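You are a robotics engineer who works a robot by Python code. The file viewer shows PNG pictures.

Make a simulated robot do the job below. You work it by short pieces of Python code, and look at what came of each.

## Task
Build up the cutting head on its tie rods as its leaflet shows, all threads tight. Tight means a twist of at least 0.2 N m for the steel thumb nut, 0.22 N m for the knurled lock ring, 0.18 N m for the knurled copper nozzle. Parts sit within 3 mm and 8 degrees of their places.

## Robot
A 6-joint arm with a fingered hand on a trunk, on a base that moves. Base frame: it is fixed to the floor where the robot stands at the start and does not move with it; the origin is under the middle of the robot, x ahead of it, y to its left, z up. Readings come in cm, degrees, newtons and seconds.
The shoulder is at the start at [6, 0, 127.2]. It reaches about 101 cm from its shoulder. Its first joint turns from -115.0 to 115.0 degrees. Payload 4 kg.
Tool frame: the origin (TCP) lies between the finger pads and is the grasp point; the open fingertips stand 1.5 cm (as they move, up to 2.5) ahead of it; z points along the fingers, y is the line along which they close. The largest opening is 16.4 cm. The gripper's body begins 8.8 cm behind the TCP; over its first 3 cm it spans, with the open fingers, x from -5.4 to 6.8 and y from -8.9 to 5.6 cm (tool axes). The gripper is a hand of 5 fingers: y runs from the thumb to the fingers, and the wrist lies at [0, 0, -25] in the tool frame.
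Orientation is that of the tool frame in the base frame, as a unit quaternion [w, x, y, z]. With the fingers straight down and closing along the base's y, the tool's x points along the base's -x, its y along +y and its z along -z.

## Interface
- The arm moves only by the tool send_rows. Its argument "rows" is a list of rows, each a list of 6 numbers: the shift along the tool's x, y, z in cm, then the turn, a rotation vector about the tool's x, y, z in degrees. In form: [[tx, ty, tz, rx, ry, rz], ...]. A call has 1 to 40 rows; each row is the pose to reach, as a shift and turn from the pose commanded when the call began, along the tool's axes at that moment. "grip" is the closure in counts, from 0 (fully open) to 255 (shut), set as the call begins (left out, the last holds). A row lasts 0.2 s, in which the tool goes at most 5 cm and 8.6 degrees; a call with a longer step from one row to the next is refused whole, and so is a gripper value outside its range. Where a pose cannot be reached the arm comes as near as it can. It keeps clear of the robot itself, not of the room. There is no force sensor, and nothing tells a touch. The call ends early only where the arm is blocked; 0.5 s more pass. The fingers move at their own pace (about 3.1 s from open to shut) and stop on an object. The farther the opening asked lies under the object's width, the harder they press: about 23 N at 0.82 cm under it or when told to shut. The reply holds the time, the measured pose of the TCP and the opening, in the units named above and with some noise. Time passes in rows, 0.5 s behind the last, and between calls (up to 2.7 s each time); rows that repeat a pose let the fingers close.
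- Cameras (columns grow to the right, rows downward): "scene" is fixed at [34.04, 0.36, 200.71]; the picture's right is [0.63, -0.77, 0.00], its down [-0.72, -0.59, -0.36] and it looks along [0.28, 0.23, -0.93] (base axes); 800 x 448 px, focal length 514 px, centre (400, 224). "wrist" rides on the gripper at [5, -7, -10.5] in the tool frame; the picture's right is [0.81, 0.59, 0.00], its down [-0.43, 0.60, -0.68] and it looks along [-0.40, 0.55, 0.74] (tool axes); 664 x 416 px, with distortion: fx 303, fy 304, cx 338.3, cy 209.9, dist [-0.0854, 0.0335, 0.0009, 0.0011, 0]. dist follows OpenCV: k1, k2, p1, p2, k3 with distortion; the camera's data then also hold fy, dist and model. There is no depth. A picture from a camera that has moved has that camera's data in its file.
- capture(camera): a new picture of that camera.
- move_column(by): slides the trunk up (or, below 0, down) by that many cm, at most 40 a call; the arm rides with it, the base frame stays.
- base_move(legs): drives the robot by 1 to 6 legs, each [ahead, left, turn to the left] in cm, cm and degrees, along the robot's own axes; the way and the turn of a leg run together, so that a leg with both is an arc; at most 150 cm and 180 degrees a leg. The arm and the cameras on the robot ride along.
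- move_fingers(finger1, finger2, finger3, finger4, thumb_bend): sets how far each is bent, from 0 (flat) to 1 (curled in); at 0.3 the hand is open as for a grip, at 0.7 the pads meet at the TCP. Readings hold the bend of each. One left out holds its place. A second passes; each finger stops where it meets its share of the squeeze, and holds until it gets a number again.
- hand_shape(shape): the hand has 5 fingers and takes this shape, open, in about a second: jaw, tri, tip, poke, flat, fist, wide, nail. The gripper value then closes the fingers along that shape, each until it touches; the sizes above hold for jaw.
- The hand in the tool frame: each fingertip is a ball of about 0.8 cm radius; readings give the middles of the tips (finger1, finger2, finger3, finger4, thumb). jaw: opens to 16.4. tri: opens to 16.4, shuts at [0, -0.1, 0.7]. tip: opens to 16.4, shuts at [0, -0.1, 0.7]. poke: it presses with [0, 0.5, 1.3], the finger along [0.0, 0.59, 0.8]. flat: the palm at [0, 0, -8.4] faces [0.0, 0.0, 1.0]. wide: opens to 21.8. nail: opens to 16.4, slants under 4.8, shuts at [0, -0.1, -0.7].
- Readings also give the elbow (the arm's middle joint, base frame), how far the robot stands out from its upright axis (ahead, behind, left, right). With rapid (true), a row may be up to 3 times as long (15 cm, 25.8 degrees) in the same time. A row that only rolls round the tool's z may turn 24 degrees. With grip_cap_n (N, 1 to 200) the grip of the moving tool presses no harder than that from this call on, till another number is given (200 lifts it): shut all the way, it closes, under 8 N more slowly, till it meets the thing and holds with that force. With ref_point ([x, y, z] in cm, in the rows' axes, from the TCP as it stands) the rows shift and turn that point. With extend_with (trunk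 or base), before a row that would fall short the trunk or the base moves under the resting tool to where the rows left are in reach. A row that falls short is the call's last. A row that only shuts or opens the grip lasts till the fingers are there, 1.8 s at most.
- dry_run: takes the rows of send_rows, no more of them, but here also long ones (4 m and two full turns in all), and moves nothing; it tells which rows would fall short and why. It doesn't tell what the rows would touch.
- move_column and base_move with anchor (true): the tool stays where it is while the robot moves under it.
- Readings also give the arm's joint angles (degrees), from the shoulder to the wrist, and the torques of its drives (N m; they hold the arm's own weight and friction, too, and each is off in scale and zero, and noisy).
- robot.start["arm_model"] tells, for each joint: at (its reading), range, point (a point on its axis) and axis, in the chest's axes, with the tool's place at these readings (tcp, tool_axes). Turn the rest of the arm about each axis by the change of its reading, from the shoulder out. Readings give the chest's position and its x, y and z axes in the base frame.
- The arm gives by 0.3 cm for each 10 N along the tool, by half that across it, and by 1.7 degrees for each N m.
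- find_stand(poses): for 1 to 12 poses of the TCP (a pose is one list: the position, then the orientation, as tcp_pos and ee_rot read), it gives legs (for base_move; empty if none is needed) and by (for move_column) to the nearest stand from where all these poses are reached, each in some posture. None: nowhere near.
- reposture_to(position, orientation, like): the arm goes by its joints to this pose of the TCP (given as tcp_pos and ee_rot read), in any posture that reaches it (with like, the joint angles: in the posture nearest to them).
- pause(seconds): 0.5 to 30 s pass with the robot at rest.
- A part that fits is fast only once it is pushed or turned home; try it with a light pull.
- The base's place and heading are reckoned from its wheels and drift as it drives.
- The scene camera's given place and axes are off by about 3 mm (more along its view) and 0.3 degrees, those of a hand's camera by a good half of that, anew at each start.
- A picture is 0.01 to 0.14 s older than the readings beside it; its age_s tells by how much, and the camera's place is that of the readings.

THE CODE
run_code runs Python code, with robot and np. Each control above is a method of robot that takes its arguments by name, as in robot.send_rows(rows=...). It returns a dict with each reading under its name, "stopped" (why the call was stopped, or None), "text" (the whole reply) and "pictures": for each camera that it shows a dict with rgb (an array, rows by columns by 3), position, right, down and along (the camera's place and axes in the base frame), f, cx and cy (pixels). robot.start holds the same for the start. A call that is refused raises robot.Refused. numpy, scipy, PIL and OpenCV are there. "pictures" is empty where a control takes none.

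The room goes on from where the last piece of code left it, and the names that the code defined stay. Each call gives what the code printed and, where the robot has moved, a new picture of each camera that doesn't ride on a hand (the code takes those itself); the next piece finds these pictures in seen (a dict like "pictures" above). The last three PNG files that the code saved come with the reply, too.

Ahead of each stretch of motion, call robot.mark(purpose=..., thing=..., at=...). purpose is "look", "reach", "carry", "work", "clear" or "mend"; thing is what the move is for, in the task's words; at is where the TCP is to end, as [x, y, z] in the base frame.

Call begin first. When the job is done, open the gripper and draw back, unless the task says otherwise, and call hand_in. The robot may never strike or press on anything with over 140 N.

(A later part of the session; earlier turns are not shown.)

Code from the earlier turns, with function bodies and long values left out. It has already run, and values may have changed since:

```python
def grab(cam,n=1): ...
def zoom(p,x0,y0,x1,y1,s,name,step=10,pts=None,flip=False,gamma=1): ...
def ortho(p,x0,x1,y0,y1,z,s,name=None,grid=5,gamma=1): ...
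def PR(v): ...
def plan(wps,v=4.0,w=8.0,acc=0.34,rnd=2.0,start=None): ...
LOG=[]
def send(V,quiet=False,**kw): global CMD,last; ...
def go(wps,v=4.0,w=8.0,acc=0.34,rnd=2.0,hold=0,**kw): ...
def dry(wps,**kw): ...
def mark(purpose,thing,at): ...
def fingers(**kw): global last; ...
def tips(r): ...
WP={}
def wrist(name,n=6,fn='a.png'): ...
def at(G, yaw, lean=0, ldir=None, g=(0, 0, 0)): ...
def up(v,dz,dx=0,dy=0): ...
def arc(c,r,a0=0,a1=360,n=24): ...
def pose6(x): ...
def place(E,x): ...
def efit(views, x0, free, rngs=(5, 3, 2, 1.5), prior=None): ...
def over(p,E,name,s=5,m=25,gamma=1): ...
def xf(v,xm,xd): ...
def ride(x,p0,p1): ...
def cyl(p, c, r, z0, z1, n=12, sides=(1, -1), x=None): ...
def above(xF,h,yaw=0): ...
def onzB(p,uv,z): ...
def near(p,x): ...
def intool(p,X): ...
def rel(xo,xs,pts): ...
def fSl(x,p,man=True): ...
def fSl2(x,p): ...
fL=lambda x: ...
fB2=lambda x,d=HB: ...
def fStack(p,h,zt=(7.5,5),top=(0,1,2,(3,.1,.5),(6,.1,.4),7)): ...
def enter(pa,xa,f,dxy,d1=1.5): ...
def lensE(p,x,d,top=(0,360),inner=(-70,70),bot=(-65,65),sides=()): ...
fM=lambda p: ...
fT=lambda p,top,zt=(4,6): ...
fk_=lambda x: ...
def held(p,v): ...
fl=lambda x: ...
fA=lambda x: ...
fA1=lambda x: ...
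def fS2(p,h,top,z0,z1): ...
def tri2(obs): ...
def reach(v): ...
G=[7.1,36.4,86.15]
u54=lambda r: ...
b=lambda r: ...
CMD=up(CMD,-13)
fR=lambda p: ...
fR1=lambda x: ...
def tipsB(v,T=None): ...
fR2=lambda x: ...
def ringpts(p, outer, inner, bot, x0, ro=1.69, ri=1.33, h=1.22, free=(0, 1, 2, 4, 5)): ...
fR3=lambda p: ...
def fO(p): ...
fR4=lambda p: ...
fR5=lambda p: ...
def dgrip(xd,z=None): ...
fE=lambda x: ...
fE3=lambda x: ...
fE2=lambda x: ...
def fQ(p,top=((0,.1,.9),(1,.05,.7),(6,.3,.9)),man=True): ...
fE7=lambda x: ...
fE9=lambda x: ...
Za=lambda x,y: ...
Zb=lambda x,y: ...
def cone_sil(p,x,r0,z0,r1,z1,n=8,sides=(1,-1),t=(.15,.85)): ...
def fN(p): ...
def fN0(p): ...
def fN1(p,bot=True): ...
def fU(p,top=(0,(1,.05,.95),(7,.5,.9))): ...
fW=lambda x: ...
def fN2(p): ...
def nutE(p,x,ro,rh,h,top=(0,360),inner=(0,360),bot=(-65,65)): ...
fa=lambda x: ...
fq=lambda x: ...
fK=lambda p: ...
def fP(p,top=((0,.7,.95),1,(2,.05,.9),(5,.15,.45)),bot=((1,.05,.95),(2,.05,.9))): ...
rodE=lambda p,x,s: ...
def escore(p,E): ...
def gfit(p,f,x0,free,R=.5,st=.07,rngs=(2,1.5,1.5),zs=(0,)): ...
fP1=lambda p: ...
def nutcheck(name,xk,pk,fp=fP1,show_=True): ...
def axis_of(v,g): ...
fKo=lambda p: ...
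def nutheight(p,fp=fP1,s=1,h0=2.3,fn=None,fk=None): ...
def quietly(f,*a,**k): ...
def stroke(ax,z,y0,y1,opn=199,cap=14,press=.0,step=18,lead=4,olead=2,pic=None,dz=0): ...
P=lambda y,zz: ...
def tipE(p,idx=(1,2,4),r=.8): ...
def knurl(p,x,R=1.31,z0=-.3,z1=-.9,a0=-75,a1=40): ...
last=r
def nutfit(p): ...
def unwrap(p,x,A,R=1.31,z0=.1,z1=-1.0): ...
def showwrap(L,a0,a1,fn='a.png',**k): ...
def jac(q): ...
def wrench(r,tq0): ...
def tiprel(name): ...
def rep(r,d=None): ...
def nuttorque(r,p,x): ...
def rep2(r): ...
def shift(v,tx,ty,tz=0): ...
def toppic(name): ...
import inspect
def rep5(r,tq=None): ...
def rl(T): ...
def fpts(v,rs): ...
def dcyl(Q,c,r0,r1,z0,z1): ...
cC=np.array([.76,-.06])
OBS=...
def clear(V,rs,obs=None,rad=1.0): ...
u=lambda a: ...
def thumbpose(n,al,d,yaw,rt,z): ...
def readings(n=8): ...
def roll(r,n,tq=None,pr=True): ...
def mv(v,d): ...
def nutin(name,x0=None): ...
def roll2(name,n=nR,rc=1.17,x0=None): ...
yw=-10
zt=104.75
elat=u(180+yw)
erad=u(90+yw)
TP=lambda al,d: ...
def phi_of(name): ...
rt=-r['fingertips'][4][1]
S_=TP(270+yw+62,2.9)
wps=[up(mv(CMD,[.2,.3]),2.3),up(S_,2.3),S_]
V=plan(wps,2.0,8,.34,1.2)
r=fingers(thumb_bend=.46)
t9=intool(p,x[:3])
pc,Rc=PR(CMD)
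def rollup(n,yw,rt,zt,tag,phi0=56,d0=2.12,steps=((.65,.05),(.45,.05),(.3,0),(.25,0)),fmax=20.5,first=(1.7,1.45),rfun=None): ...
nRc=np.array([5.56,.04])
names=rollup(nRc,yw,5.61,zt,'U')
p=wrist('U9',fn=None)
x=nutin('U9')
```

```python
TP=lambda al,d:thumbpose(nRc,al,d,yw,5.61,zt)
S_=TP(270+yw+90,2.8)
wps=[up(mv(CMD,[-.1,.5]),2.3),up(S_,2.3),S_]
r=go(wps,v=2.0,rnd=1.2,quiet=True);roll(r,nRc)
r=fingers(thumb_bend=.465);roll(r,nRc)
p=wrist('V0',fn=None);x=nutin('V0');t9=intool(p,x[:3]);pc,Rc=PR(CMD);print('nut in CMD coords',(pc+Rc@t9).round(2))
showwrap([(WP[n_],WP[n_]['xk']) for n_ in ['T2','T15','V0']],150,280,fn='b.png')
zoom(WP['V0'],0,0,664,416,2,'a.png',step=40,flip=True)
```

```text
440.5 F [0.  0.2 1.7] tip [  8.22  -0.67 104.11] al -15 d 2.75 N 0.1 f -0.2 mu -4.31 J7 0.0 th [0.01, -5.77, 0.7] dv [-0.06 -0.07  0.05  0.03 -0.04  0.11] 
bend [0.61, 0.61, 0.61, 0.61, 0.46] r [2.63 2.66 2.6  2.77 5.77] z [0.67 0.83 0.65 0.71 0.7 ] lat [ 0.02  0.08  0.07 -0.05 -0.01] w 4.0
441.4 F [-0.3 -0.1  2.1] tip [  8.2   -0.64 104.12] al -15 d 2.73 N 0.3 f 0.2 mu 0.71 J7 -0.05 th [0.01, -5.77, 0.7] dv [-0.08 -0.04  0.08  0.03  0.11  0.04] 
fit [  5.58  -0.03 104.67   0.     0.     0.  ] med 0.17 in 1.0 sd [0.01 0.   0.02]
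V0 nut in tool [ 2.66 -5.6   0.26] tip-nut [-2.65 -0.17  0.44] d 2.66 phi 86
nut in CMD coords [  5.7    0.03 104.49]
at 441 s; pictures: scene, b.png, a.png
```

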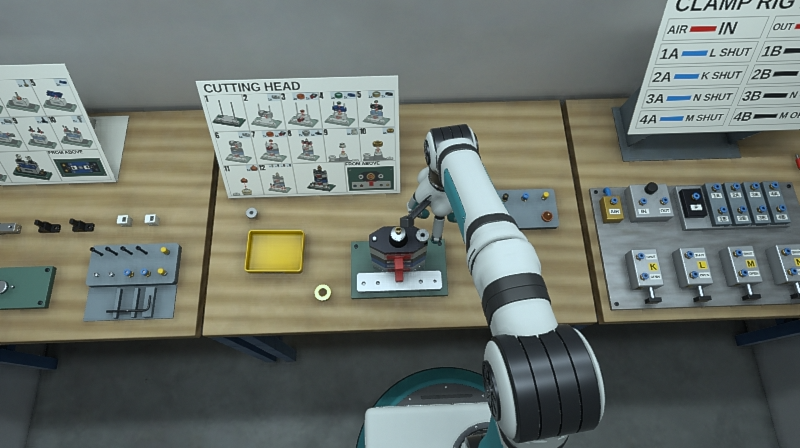

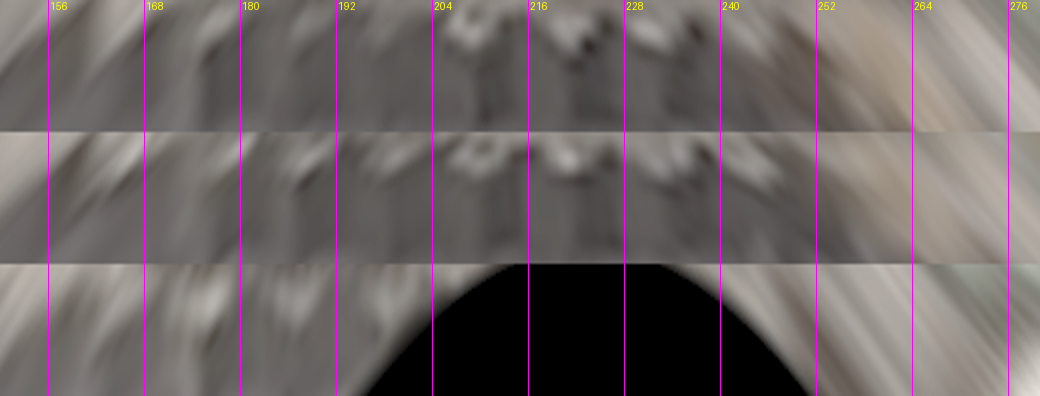

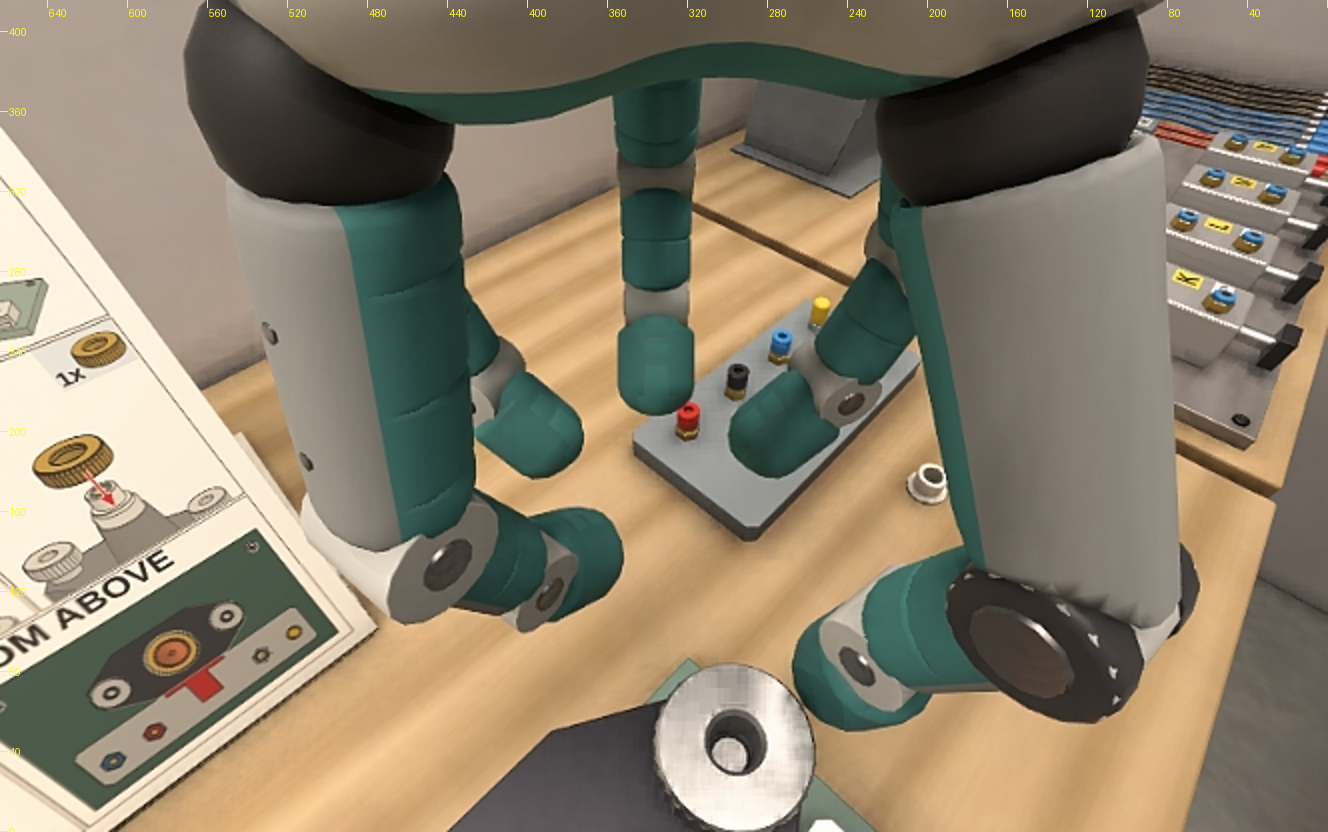

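```python
cS=CMD.copy()
r=go([mv(cS,2.1*elat-.1*erad)],v=.9,quiet=True);N,f=roll2('V1')
ph=phi_of('V1')
if 72<ph<100:
    r=go([mv(CMD,1.15*elat+np.clip((84-ph)*.03,-.3,.3)*erad)],v=.9,quiet=True);N,f=roll2('V2')
zoom(WP['V2' if 'V2' in WP else 'V1'],0,0,664,416,2,'a.png',step=40,flip=True)
```

```text
V1 nut in tool [ 1.76 -5.44  0.14] tip-nut [-1.75 -0.19  0.41] d 1.76 phi 84
442.9 V1 W [21.78 -2.63 -1.75  1.17] tip-nut [-1.75 -0.19  0.41] d 1.76 phi 84 N 21.4 f 4.9 ratio 0.23 twist 0.058 th [ 0.01 -5.63  0.55] dv [ 0.97 -0.2   0.06  1.88 -0.07 -0.15]
V2 nut in tool [ 1.56 -5.47  0.01] tip-nut [-1.58 -0.27  0.54] d 1.61 phi 80
444.0 V2 W [45.82 -2.3  -2.64  2.49] tip-nut [-1.58 -0.27  0.54] d 1.61 phi 80 N 44.8 f 9.9 ratio 0.22 twist 0.116 th [-0.02 -5.74  0.55] dv [ 1.55 -0.19 -0.15  4.09  0.06 -0.47]
at 444 s; pictures: scene, a.png
```

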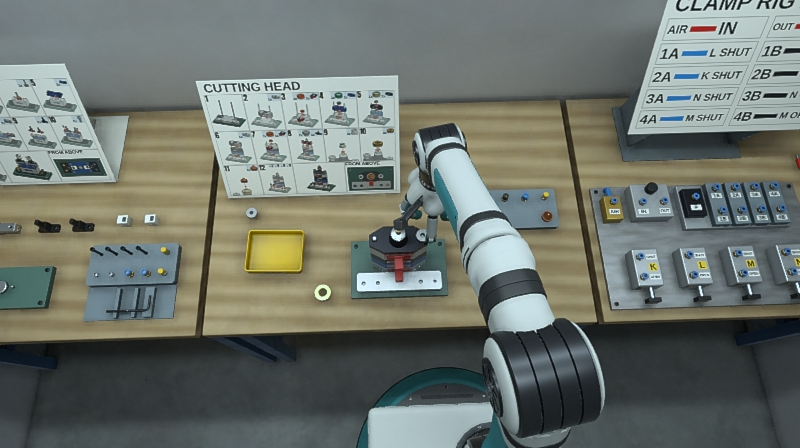

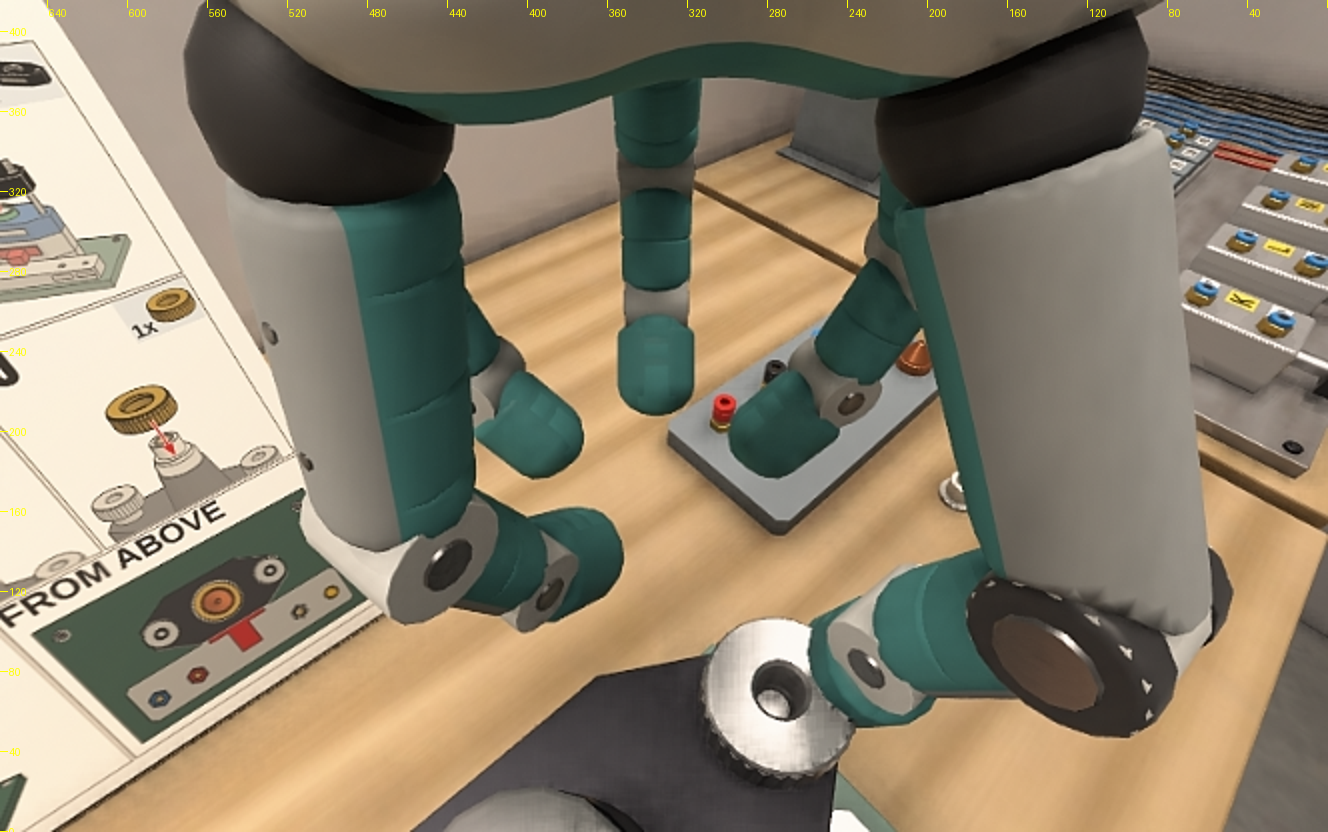

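```python
names=[]
for i,(dl,dr) in enumerate([(.8,.05),(.1,-.35),(0,-.3),(0,-.3)]):
    r=send([mv(CMD,dl*elat+dr*erad)],quiet=True);nm='V%d'%(i+3);names.append(nm);N,f=roll2(nm,rc=1.05)
    if f>=23 or phi_of(nm)<55: break
if phi_of(nm)>=30:
    e=mv(cS,.1*elat-.5*erad);r=send([CMD+(e-CMD)*.45,CMD+(e-CMD)*.85,e],quiet=True)
roll(last,nRc)
p=wrist('V9',fn=None);x=nutin('V9')
showwrap([(WP[n_],WP[n_]['xk']) for n_ in ['T15','V2']+names+['V9']],150,280,fn='b.png')
zoom(WP['V9'],0,0,664,416,2,'a.png',step=40,flip=True)
```

```text
V3 nut in tool [ 1.53 -5.44  0.2 ] tip-nut [-1.57 -0.27  0.64] d 1.60 phi 80
444.5 V3 W [60.85  1.19  2.58  3.33] tip-nut [-1.57 -0.27  0.64] d 1.60 phi 80 N 60.2 f 9.0 ratio 0.15 twist 0.095 th [-0.04 -5.71  0.84] dv [ 2.29 -0.33 -0.03  5.37 -0.21 -0.7 ]
V4 nut in tool [ 1.51 -5.28  0.23] tip-nut [-1.55 -0.43  0.61] d 1.60 phi 75
445.0 V4 W [68.48  0.26  2.66  3.63] tip-nut [-1.55 -0.43  0.61] d 1.60 phi 75 N 66.1 f 18.0 ratio 0.27 twist 0.189 th [-0.04 -5.71  0.84] dv [ 2.31 -0.17  0.12  6.24 -0.33 -1.  ]
V5 nut in tool [ 1.49 -4.99  0.24] tip-nut [-1.43 -0.41  0.52] d 1.49 phi 74
445.6 V5 W [71.86 -2.33  2.32  3.71] tip-nut [-1.43 -0.41  0.52] d 1.49 phi 74 N 68.5 f 21.9 ratio 0.32 twist 0.230 th [ 0.06 -5.4   0.76] dv [ 2.26 -0.22  0.13  6.55 -0.28 -1.11]
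V6 nut in tool [ 1.48 -4.72  0.21] tip-nut [-1.51 -0.37  0.45] d 1.56 phi 76
446.2 V6 W [72.87 -4.73  1.54  3.61] tip-nut [-1.51 -0.37  0.45] d 1.56 phi 76 N 69.7 f 21.8 ratio 0.31 twist 0.229 th [-0.03 -5.09  0.66] dv [ 2.37 -0.1   0.05  6.29 -0.35 -1.26]
447.3 F [ 0.  -0.2  2.1] tip [  8.15  -0.75 104.08] al -17 d 2.71 N -0.1 f 0.1 mu 134.01 J7 0.0 th [-0.04, -5.42, 0.71] dv [-0.06 -0.    0.05  0.19  0.14  0.29] 
fit [  5.51  -0.12 104.8    0.     0.     0.  ] med 0.3 in 0.95 sd [0.01 0.   0.03]
V9 nut in tool [ 2.67 -4.98 -0.01] tip-nut [-2.71 -0.44  0.72] d 2.75 phi 81
at 447 s; pictures: scene, b.png, a.png
```

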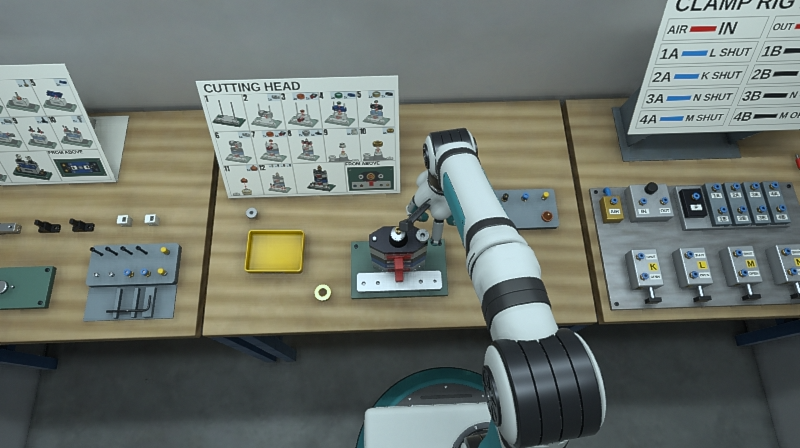

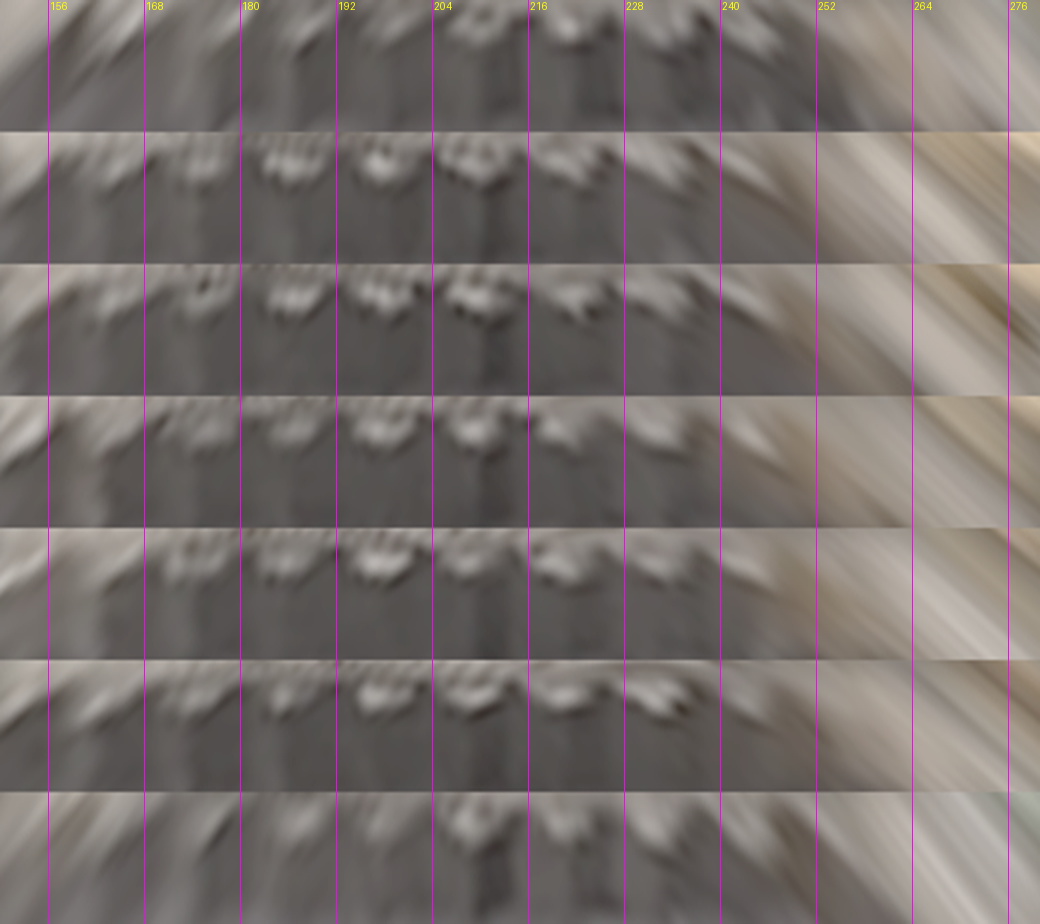

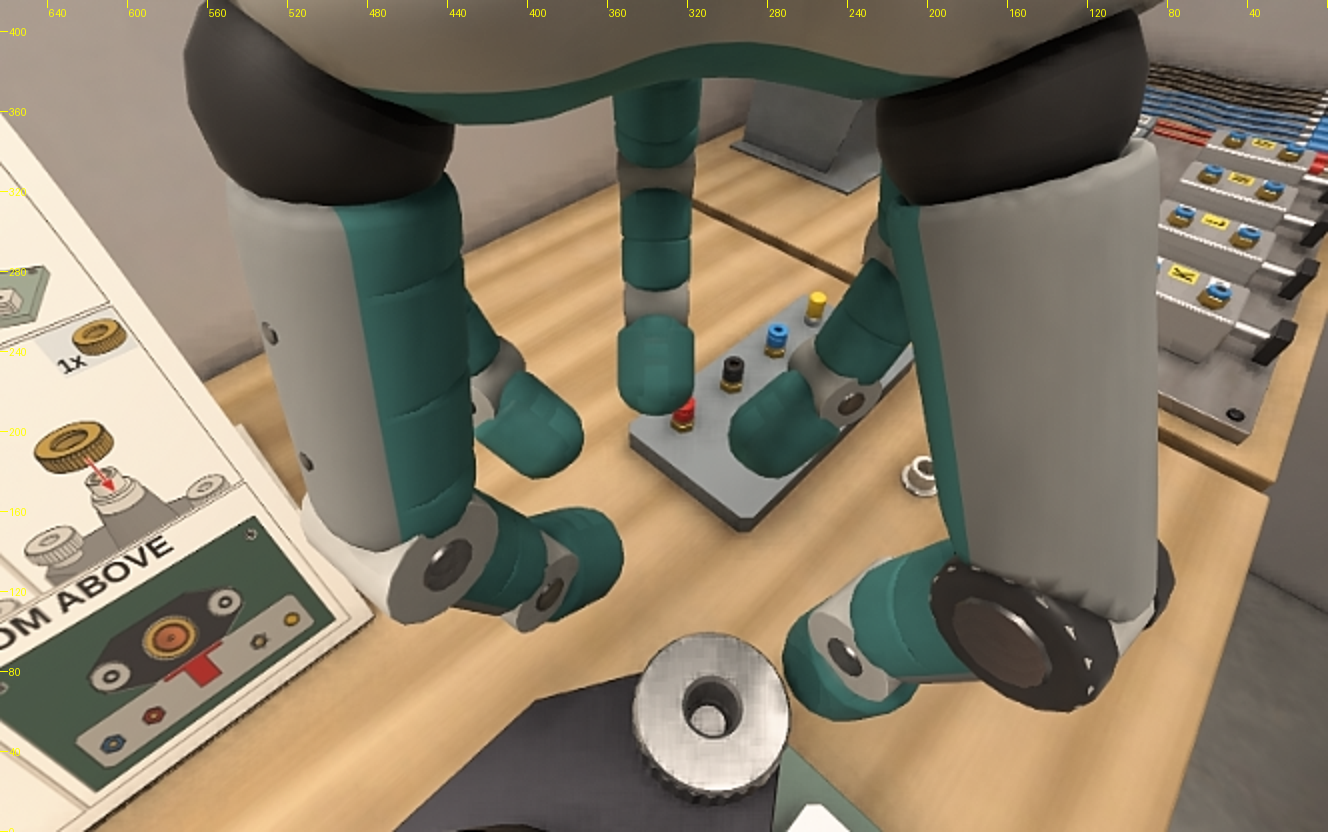

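```python
for c,r in LOG:
    if 245<r['clock']<312: print(r['clock'],c.round(2),'w',r['grip_width'],r['shape'],np.array(r['fingertips'])[4],r['joint angles'][6])
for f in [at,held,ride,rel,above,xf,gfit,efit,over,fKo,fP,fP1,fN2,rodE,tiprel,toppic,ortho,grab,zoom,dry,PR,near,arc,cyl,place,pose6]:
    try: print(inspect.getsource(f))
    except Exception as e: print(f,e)
```

```text
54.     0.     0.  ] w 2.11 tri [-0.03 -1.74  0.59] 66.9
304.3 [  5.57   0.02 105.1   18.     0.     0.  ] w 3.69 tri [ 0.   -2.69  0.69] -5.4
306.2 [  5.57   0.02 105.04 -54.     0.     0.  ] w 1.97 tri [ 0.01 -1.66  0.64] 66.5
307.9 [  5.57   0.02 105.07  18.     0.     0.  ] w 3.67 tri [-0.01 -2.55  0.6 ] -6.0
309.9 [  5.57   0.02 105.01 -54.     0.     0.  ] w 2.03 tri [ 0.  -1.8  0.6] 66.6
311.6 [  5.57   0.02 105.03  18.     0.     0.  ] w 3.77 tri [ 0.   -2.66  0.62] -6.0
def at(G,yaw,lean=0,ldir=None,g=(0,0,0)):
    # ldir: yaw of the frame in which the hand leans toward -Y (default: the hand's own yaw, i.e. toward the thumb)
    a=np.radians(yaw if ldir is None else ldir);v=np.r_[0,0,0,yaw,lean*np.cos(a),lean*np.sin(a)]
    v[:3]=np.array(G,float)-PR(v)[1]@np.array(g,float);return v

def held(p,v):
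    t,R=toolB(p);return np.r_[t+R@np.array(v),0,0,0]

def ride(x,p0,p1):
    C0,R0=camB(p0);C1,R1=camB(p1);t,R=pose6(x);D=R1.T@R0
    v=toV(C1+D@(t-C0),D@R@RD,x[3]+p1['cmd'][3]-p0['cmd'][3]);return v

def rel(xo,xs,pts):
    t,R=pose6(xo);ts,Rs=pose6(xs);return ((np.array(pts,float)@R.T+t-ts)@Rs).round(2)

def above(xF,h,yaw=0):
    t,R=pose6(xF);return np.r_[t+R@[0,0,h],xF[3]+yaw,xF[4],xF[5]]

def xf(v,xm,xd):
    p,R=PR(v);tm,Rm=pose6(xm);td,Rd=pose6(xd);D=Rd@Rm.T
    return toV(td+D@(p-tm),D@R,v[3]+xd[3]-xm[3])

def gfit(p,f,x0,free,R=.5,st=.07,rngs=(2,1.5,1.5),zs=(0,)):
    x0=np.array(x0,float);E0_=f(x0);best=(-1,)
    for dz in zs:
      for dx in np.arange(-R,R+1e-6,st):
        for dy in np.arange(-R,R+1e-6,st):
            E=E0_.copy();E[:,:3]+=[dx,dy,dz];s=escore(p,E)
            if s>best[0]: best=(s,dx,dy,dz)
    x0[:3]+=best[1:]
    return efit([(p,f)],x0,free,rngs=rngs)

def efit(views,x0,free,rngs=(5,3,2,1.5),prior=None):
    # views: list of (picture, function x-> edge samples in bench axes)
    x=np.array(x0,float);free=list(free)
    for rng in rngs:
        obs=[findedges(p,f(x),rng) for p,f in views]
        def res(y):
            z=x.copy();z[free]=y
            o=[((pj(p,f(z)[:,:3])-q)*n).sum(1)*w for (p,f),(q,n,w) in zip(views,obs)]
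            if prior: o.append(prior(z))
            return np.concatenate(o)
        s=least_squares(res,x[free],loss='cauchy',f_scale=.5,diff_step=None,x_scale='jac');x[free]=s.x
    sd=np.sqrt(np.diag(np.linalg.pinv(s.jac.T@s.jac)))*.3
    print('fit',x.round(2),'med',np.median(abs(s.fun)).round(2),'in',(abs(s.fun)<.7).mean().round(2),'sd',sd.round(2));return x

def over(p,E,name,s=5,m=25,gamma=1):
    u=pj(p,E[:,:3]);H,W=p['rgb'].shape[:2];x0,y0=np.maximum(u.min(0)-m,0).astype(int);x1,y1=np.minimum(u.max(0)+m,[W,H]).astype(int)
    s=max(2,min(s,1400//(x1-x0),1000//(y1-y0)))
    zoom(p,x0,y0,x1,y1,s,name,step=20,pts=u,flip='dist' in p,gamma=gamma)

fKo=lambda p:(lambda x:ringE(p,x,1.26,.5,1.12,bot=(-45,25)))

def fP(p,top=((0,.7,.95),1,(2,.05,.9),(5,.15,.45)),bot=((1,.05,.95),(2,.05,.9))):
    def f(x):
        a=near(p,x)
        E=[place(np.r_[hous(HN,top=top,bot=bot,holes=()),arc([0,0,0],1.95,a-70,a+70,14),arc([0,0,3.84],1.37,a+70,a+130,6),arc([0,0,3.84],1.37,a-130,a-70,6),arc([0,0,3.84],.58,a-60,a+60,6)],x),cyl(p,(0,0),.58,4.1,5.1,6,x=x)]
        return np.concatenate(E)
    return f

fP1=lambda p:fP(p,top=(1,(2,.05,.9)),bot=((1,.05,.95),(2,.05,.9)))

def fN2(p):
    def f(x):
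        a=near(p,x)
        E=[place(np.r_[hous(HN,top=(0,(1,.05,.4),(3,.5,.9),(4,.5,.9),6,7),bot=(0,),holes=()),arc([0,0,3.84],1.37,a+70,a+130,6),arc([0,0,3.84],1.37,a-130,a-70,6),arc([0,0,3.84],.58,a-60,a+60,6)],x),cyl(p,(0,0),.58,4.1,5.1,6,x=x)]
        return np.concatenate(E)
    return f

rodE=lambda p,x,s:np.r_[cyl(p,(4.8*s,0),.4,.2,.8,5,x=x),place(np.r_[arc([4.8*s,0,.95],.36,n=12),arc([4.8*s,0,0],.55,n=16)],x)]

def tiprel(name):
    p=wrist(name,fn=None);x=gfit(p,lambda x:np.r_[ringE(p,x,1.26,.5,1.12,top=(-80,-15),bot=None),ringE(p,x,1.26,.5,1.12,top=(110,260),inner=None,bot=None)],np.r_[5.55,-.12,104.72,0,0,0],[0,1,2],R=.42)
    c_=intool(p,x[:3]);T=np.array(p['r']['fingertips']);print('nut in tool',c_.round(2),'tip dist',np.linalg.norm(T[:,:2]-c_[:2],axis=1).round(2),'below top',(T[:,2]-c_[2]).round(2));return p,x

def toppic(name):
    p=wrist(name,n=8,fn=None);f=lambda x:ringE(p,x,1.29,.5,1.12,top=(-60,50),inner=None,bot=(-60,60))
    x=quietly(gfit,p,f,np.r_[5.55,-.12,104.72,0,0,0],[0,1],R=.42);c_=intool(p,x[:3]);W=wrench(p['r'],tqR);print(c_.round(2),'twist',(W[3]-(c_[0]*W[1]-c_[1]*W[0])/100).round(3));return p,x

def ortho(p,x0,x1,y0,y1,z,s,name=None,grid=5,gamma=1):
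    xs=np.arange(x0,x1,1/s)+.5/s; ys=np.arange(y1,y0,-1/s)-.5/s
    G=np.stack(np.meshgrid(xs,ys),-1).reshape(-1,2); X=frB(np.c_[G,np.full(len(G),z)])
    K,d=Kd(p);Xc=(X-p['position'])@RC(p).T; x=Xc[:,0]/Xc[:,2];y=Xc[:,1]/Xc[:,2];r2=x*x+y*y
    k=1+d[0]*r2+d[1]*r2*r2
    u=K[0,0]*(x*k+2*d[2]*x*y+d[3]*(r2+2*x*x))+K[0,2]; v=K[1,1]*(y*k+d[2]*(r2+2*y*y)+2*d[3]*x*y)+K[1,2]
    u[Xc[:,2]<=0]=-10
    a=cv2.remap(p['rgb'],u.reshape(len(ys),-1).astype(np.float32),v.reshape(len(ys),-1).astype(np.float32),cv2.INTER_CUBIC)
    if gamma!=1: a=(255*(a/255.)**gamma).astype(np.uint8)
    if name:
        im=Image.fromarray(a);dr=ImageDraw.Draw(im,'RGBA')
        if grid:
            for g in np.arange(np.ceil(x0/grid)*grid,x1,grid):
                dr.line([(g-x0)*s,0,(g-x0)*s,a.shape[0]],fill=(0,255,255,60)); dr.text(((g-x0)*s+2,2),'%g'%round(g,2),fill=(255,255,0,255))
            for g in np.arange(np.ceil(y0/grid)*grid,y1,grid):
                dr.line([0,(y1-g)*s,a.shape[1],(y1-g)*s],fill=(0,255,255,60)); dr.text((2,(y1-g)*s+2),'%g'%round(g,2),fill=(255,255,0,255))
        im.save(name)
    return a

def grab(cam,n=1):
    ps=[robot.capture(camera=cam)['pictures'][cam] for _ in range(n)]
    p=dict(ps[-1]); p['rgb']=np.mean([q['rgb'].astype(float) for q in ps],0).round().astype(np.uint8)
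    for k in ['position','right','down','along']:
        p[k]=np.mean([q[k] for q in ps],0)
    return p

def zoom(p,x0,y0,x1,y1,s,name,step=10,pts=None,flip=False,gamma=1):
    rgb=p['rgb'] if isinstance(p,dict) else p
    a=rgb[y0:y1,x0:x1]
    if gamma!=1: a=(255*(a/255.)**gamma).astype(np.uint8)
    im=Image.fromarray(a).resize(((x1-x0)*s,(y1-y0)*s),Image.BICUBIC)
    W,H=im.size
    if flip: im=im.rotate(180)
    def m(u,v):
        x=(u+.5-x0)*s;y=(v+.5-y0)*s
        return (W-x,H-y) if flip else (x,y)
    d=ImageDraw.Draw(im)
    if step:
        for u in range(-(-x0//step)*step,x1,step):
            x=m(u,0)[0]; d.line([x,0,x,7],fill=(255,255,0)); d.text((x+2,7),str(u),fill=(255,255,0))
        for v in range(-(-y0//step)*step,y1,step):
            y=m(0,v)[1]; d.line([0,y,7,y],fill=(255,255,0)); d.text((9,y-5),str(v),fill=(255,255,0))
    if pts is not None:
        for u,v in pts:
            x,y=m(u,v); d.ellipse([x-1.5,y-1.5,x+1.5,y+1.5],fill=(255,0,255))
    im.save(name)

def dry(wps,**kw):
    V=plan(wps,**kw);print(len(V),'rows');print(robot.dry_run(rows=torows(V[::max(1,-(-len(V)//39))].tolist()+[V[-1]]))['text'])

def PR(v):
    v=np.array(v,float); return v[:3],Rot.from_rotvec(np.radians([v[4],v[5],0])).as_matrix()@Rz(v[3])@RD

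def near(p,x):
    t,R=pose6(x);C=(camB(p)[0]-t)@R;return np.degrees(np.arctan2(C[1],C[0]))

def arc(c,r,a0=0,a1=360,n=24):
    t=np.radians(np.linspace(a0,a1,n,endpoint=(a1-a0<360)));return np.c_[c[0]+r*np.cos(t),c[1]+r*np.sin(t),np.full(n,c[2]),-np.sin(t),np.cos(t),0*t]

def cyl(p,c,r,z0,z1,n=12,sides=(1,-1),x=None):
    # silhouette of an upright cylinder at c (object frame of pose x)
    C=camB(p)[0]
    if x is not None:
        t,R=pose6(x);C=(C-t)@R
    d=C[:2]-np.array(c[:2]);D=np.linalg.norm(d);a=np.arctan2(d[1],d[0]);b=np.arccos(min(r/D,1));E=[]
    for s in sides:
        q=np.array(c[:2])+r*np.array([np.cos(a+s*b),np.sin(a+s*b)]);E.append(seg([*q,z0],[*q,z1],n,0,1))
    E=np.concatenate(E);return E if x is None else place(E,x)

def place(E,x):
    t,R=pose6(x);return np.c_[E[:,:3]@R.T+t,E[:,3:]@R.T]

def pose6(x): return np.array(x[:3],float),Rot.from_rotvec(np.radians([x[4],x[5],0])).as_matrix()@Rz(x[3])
at 447 s; pictures: none, as the robot has not moved
```

```python
for c,r in LOG:
    if 245<r['clock']<304: print(r['clock'],c.round(2).tolist(),'w',r['grip_width'],r['fingertips'][4])
sc=grab('scene',6)
ortho(sc,-50,-10,-12,28,86.7,22,'a.png',grid=5)
print([(k,p['r']['clock']) for k,p in WP.items() if 'r' in p and 245<p['r']['clock']<304])
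```

```text
245.8 [-29.34, -9.11, 94.45, -2.0, 0.0, -0.0] w 6.71 [-0.01, -4.12, 0.73]
247.2 [-28.97, -9.13, 88.56, -2.3, 0.0, -0.0] w 6.71 [-0.01, -4.12, 0.73]
250.5 [-28.97, -9.13, 88.56, -2.3, 0.0, -0.0] w 2.99 [-0.02, -2.07, 0.62]
254.8 [0.89, -0.09, 108.11, -0.57, 0.7, -0.21] w 2.94 [-0.02, -2.07, 0.62]
256.3 [0.96, 0.07, 106.42, 0.12, 0.8, -0.8] w 2.94 [-0.02, -2.07, 0.62]
257.5 [0.9, -0.0, 105.06, 0.12, 0.8, -0.8] w 2.94 [-0.02, -2.07, 0.62]
259.3 [0.9, -0.0, 105.06, 0.12, 0.8, -0.8] w 5.57 [0.04, -3.45, 0.57]
262.4 [20.37, 1.37, 91.54, 10.0, 0.0, 0.0] w 5.56 [0.04, -3.45, 0.57]
264.5 [20.46, 1.47, 86.98, 42.0, 0.0, 0.0] w 5.56 [0.04, -3.45, 0.57]
267.4 [20.46, 1.47, 86.98, 42.0, 0.0, 0.0] w 2.08 [-0.03, -1.93, 0.61]
270.5 [5.69, -0.1, 107.15, 18.0, 0.0, 0.0] w 2.05 [-0.03, -1.93, 0.61]
271.6 [5.52, 0.31, 105.92, 18.0, 0.0, 0.0] w 2.05 [-0.03, -1.93, 0.61]
272.7 [5.61, 0.19, 105.52, 18.0, 0.0, 0.0] w 2.05 [-0.03, -1.93, 0.61]
273.6 [5.63, 0.16, 105.22, 18.0, 0.0, 0.0] w 2.05 [-0.03, -1.93, 0.61]
275.7 [5.61, 0.0, 105.18, -54.0, 0.0, -0.0] w 2.07 [-0.03, -1.93, 0.61]
277.3 [5.57, 0.02, 105.3, 18.0, 0.0, 0.0] w 3.66 [-0.06, -2.51, 0.66]
279.9 [5.57, 0.02, 105.18, -54.0, 0.0, 0.0] w 2.25 [0.03, -1.67, 0.6]
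282.1 [5.57, 0.02, 105.28, 18.0, 0.0, 0.0] w 3.54 [0.06, -2.63, 0.77]
284.0 [5.57, 0.02, 105.16, -54.0, 0.0, 0.0] w 2.02 [0.05, -1.8, 0.69]
285.7 [5.57, 0.02, 105.25, 18.0, 0.0, 0.0] w 3.66 [-0.05, -2.6, 0.69]
286.6 [5.57, 0.02, 105.2, 17.4, 0.0, 0.0] w 1.9 [-0.02, -2.02, 0.72]
287.9 [5.57, 0.02, 105.1, -54.0, 0.0, 0.0] w 2.26 [-0.03, -1.81, 0.54]
289.6 [5.57, 0.02, 105.22, 18.0, 0.0, 0.0] w 3.61 [-0.01, -2.55, 0.64]
291.8 [5.57, 0.02, 105.1, -54.0, 0.0, 0.0] w 2.06 [-0.08, -1.82, 0.57]
293.4 [5.57, 0.02, 105.2, 18.0, 0.0, 0.0] w 3.63 [0.01, -2.53, 0.65]
295.5 [5.57, 0.02, 105.08, -54.0, 0.0, 0.0] w 2.14 [0.0, -1.77, 0.55]
297.2 [5.57, 0.02, 105.17, 18.0, 0.0, 0.0] w 3.76 [0.03, -2.64, 0.6]
299.1 [5.57, 0.02, 105.11, -54.0, 0.0, 0.0] w 2.14 [0.1, -1.82, 0.58]
300.7 [5.57, 0.02, 105.14, 18.0, 0.0, 0.0] w 3.58 [0.04, -2.64, 0.74]
302.6 [5.57, 0.02, 105.08, -54.0, 0.0, 0.0] w 2.11 [-0.03, -1.74, 0.59]
[('P0', 245.8), ('P1', 250.5), ('P2', 254.8), ('P3', 256.3), ('P4', 257.5), ('P5', 259.3), ('Q0', 262.4), ('Q1', 267.4), ('Q2', 270.5), ('Q3', 271.6), ('Q4', 272.7), ('Q5', 273.6), ('Q6', 275.7), ('Q7', 277.3), ('Q8', 282.1), ('Q9', 285.7), ('Q10', 289.6), ('Q11', 293.4)]
at 447 s; pictures: a.png
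```

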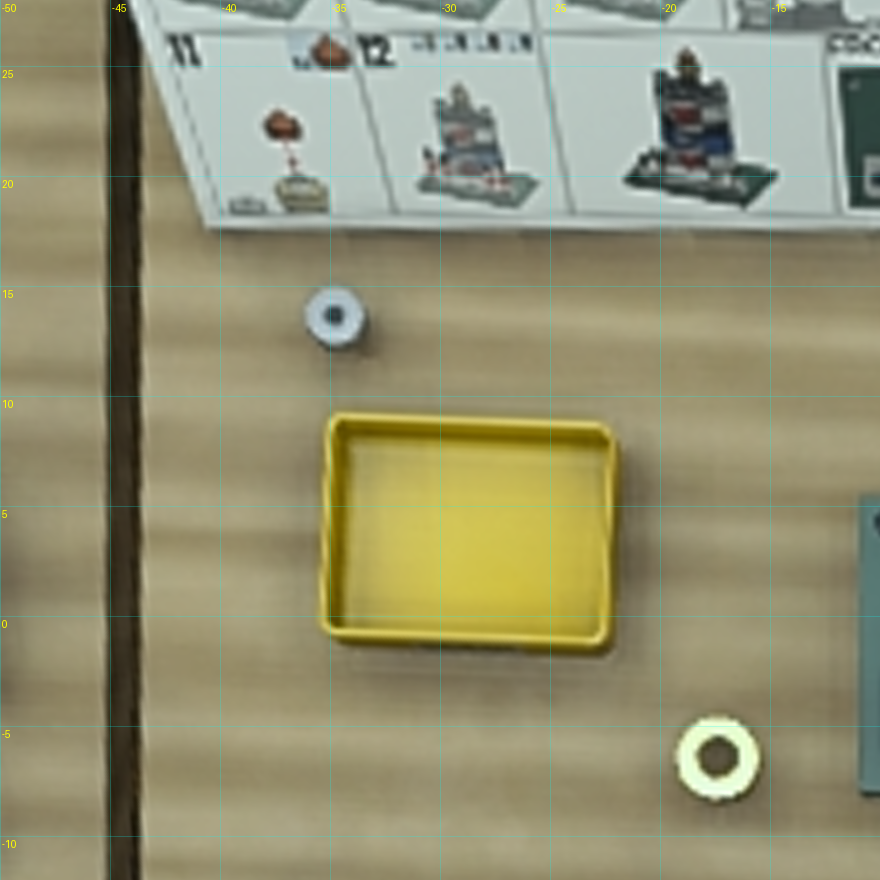

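```python
H=np.r_[-34.2,13.1,92.3,-48,0,0]
wps=[up(CMD,6.3,-.5,.3),np.r_[-8,8,111.3,-24,0,0],np.r_[-24,11,102,-42,0,0],H]
V=plan(wps,4.5,8,.34,4);print(len(V));print(V.round(1))
OBS['stack']=(cC,7.3,7.3,86,102.8)
print(clear(V[1:],[11.8,2.65,2.65,11.8,2.65]))
def leafclear(V,rs):
    out=[]
    for v in np.atleast_2d(V):
        Q=fpts(v,rs);d=(18.4+.58*(Q[...,2]-85)-Q[...,1])*.865;dx=np.maximum(-40-Q[...,0],0)+np.maximum(Q[...,0]-2.1,0);d=np.where(dx>0,np.hypot(np.maximum(d,0),dx),d);out.append(d.min(1)-1)
    return np.min(out,0).round(2)
print(leafclear(V,[11.8,2.65,2.65,11.8,2.65]),leafclear(np.r_[-34.2,13.6,87,-48,0,0],[11.8,2.8,2.8,11.8,2.8]),leafclear(np.r_[-34.2,13.6,87,-48,0,0],[9.4,2,2,9.4,2]))
dry(wps+[np.r_[-34.2,13.6,87,-48,0,0]],v=4.5,rnd=4)
```

```text
15
[[  9.    4.7 106.2 -10.    0.    0. ]
 [  8.5   4.9 108.9 -10.2   0.    0. ]
 [  5.2   5.5 111.1 -12.9   0.    0. ]
 [  1.1   6.3 111.2 -16.4   0.    0. ]
 [ -3.    7.1 111.2 -19.8   0.    0. ]
 [ -7.1   7.8 111.  -23.4   0.    0. ]
 [-11.    8.6 109.5 -27.4   0.    0. ]
 [-14.6   9.2 107.5 -31.4   0.    0. ]
 [-18.2   9.9 105.4 -35.4   0.    0. ]
 [-21.7  10.6 103.3 -39.4   0.    0. ]
 [-25.1  11.2 100.9 -42.5   0.    0. ]
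 [-28.1  11.9  98.1 -44.4   0.    0. ]
 [-31.1  12.5  95.2 -46.2   0.    0. ]
 [-33.2  12.9  93.3 -47.4   0.    0. ]
 [-34.2  13.1  92.3 -48.    0.    0. ]]
{'cone': [4.52, 7.48, 7.21, 4.11, 4.11], 'collar': [4.05, 7.21, 6.9, 3.44, 3.47], 'tube': [3.91, 7.39, 7.05, 2.7, 2.89], 'nutR': [8.64, 6.06, 6.76, 6.58, 3.03], 'stack': [6.15, 4.91, 5.96, 4.68, 4.36]}
[ 4.6   3.8   6.61 16.72  8.38] [ 3.12  0.66  3.5  13.63  5.37] [ 1.44  0.92  3.57 11.18  4.91]
16 rows
every row is in reach
fingertips at the last pose, as now bent (base frame): [[47.1, 59.6, 86.5], [49.9, 58.4, 86.5], [49.5, 55.3, 86.5], [46.5, 54.6, 86.6], [42.2, 57.6, 86.4]]
at 447 s; pictures: scene
```

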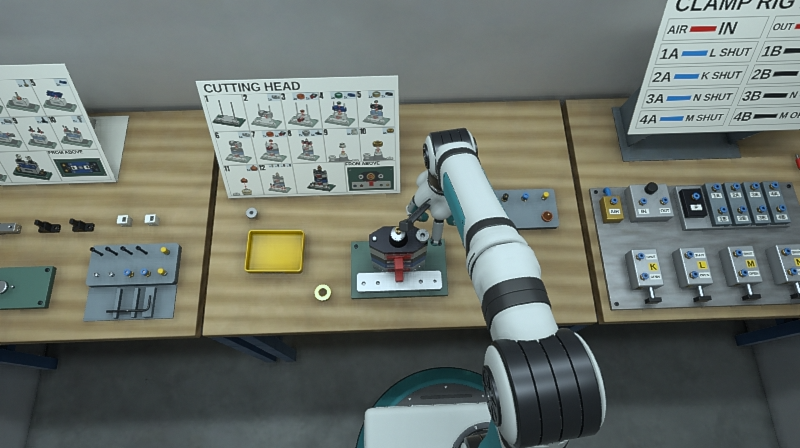

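```python
mark('reach','second thumb nut',[-34.2,13.6,87])
r=go(wps,v=4.5,rnd=4,grip=195,grip_cap_n=14);tips(r)
p=wrist('W0')
x=gfit(p,fKo(p),np.r_[-34.2,13.6,86.75,0,0,0],[0,1,2],R=.8);over(p,fKo(p)(x),'b.png');print(intool(p,x[:3]))
pc,Rc=PR(CMD);print('in CMD coords',pc+Rc@intool(p,x[:3]))
```

```text
t 450.9 meas [-34.27  13.07  92.47 -47.72   0.34   0.12] d [-0.07 -0.03  0.17  0.28  0.34  0.12] w 3.87 q [-41.8, 65.7, 0.0, 40.3, -0.1, 73.5, 89.4] tq [1.0, -30.47, 0.94, -7.24, 0.17, -0.03, -0.01] chest z 114.15 
bend [0.0, 0.61, 0.61, 0.0, 0.6] r [11.89  2.66  2.77 11.86  2.64] z [-1.19  0.83  0.66 -1.04  0.61] lat [-0.03  0.08  0.07  0.05 -0.03] w 3.87
fit [-33.7   13.72  86.7    0.     0.     0.  ] med 0.08 in 0.95 sd [0.02 0.01 0.04]
[0.18879377 0.95145247 5.83093391]
in CMD coords [-33.61926071  13.87694708  86.46906609]
at 451 s; pictures: scene, a.png, b.png
```

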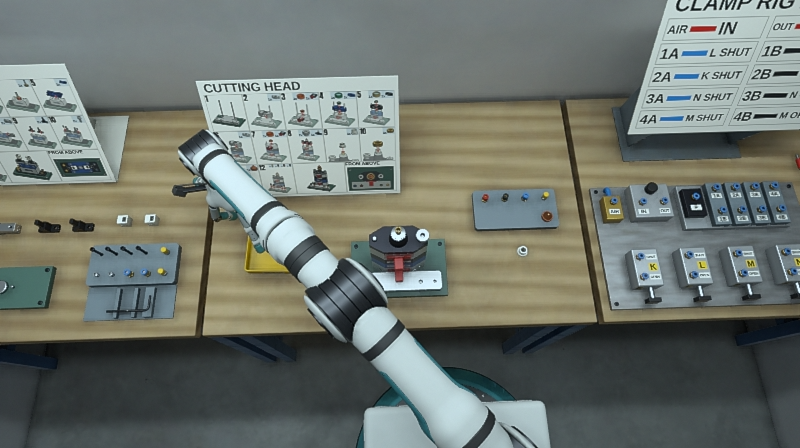

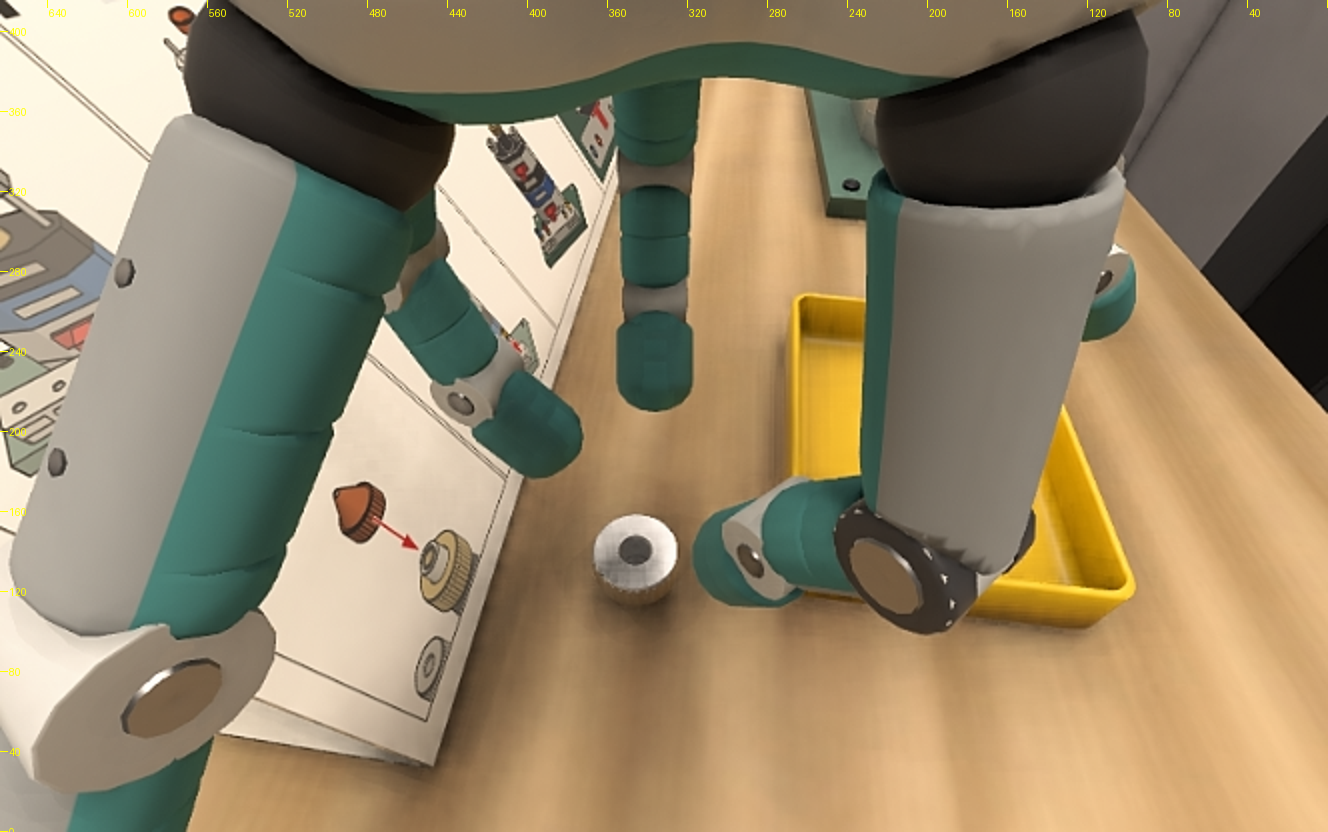

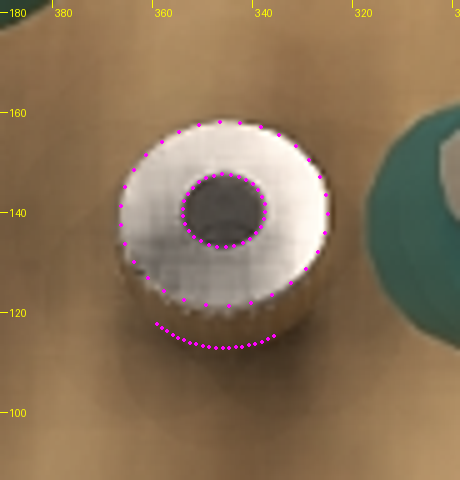

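```python
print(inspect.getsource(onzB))
Fu=lambda X,Y:(664-X/2-.5,416-Y/2-.5)
for nm,(X,Y),z in [('corner',(435,765),84.9),('edge',(558,375),84.9),('edge2',(500,560),84.9),('stand',(220,733),84.9),('tray a',(790,300),87),('tray b',(792,470),87),('tray c',(1135,592),87)]:
    print(nm,np.round(onzB(p,*Fu(X,Y),z),2))
G=np.r_[-33.68,13.8,86.95,-52,0,0]
print(leafclear(G,[11.8,2.7,2.7,11.8,2.7]),leafclear(G,[9.4,2,2,9.4,2]));print(fpts(G,[9.4,2,2,9.4,2])[:,0].round(1),fpts(G,[11.8,2,2,11.8,2])[:,0].round(1))
```

```text
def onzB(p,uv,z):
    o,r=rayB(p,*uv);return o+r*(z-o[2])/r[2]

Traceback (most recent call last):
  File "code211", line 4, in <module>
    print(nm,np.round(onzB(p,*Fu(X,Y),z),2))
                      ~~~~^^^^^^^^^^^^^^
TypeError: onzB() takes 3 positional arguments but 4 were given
at 451 s; pictures: none, as the robot has not moved
```

```python
p=WP['W0']
Fu=lambda X,Y:(664-X/2-.5,416-Y/2-.5)
for nm,(X,Y),z in [('corner',(435,765),84.9),('edge',(558,375),84.9),('edge2',(500,560),84.9),('stand',(220,733),84.9),('tray a',(790,300),87),('tray b',(792,470),87),('tray c',(1135,592),87)]:
    print(nm,np.round(onzB(p,Fu(X,Y),z),2))
G=np.r_[-33.68,13.8,86.95,-52,0,0]
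print(leafclear(G,[11.8,2.7,2.7,11.8,2.7]),leafclear(G,[9.4,2,2,9.4,2]));print(fpts(G,[9.4,2,2,9.4,2])[:,0].round(1),fpts(G,[11.8,2,2,11.8,2])[:,0].round(1))
print(CMD,last['clock'])
```

```text
corner [-39.85  18.48  84.9 ]
edge [-24.64  18.26  84.9 ]
edge2 [-33.55  18.35  84.9 ]
stand [-39.87  24.86  84.9 ]
tray a [-21.13   8.52  87.  ]
tray b [-30.39   8.91  87.  ]
tray c [-33.92  -0.99  87.  ]
[ 1.95  0.59  3.47 13.54  4.99] [ 0.47  0.81  3.5  11.2   4.62]
[[-41.5  19.1  86.2]
 [-33.1  15.7  86.2]
 [-31.7  13.9  86.2]
 [-30.5   5.   86.2]
 [-35.3  12.6  86.2]] [[-43.5  20.4  88. ]
 [-33.1  15.7  86.2]
 [-31.7  13.9  86.2]
 [-29.6   2.7  88. ]
 [-35.3  12.6  86.2]]
[-34.2  13.1  92.3 -48.    0.    0. ] 450.9
at 451 s; pictures: none, as the robot has not moved
```

```python
G=np.r_[-33.68,13.78,86.93,-47,0,0]
r=go([up(G,2.5),G],v=1.6,rnd=1.5)
r=send([G]*2,grip=255,grip_cap_n=14,quiet=True);tips(r)
p=wrist('W1');xk=nutfit(p);print(intool(p,xk[:3]).round(2))
```

```text
t 452.5 meas [-33.73  13.86  87.24 -47.31   0.34  -0.11] d [-0.05  0.08  0.31 -0.31  0.34 -0.11] w 3.87 q [-41.1, 70.6, 0.0, 38.9, -0.1, 70.1, 88.2] tq [1.28, -31.85, 0.81, -6.98, 0.16, -0.23, -0.03] chest z 114.15 
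bend [0.24, 0.65, 0.65, 0.25, 0.64] r [9.73 1.76 1.91 9.6  1.82] z [0.26 0.61 0.64 0.45 0.59] lat [-0.05  0.06  0.01 -0.01  0.01] w 2.22
fit [-33.53  13.64  86.74   0.     0.     0.  ] med 0.18 in 0.91 sd [0.02 0.   0.02]
[-0.13  0.26  0.47]
at 455 s; pictures: scene, a.png
```

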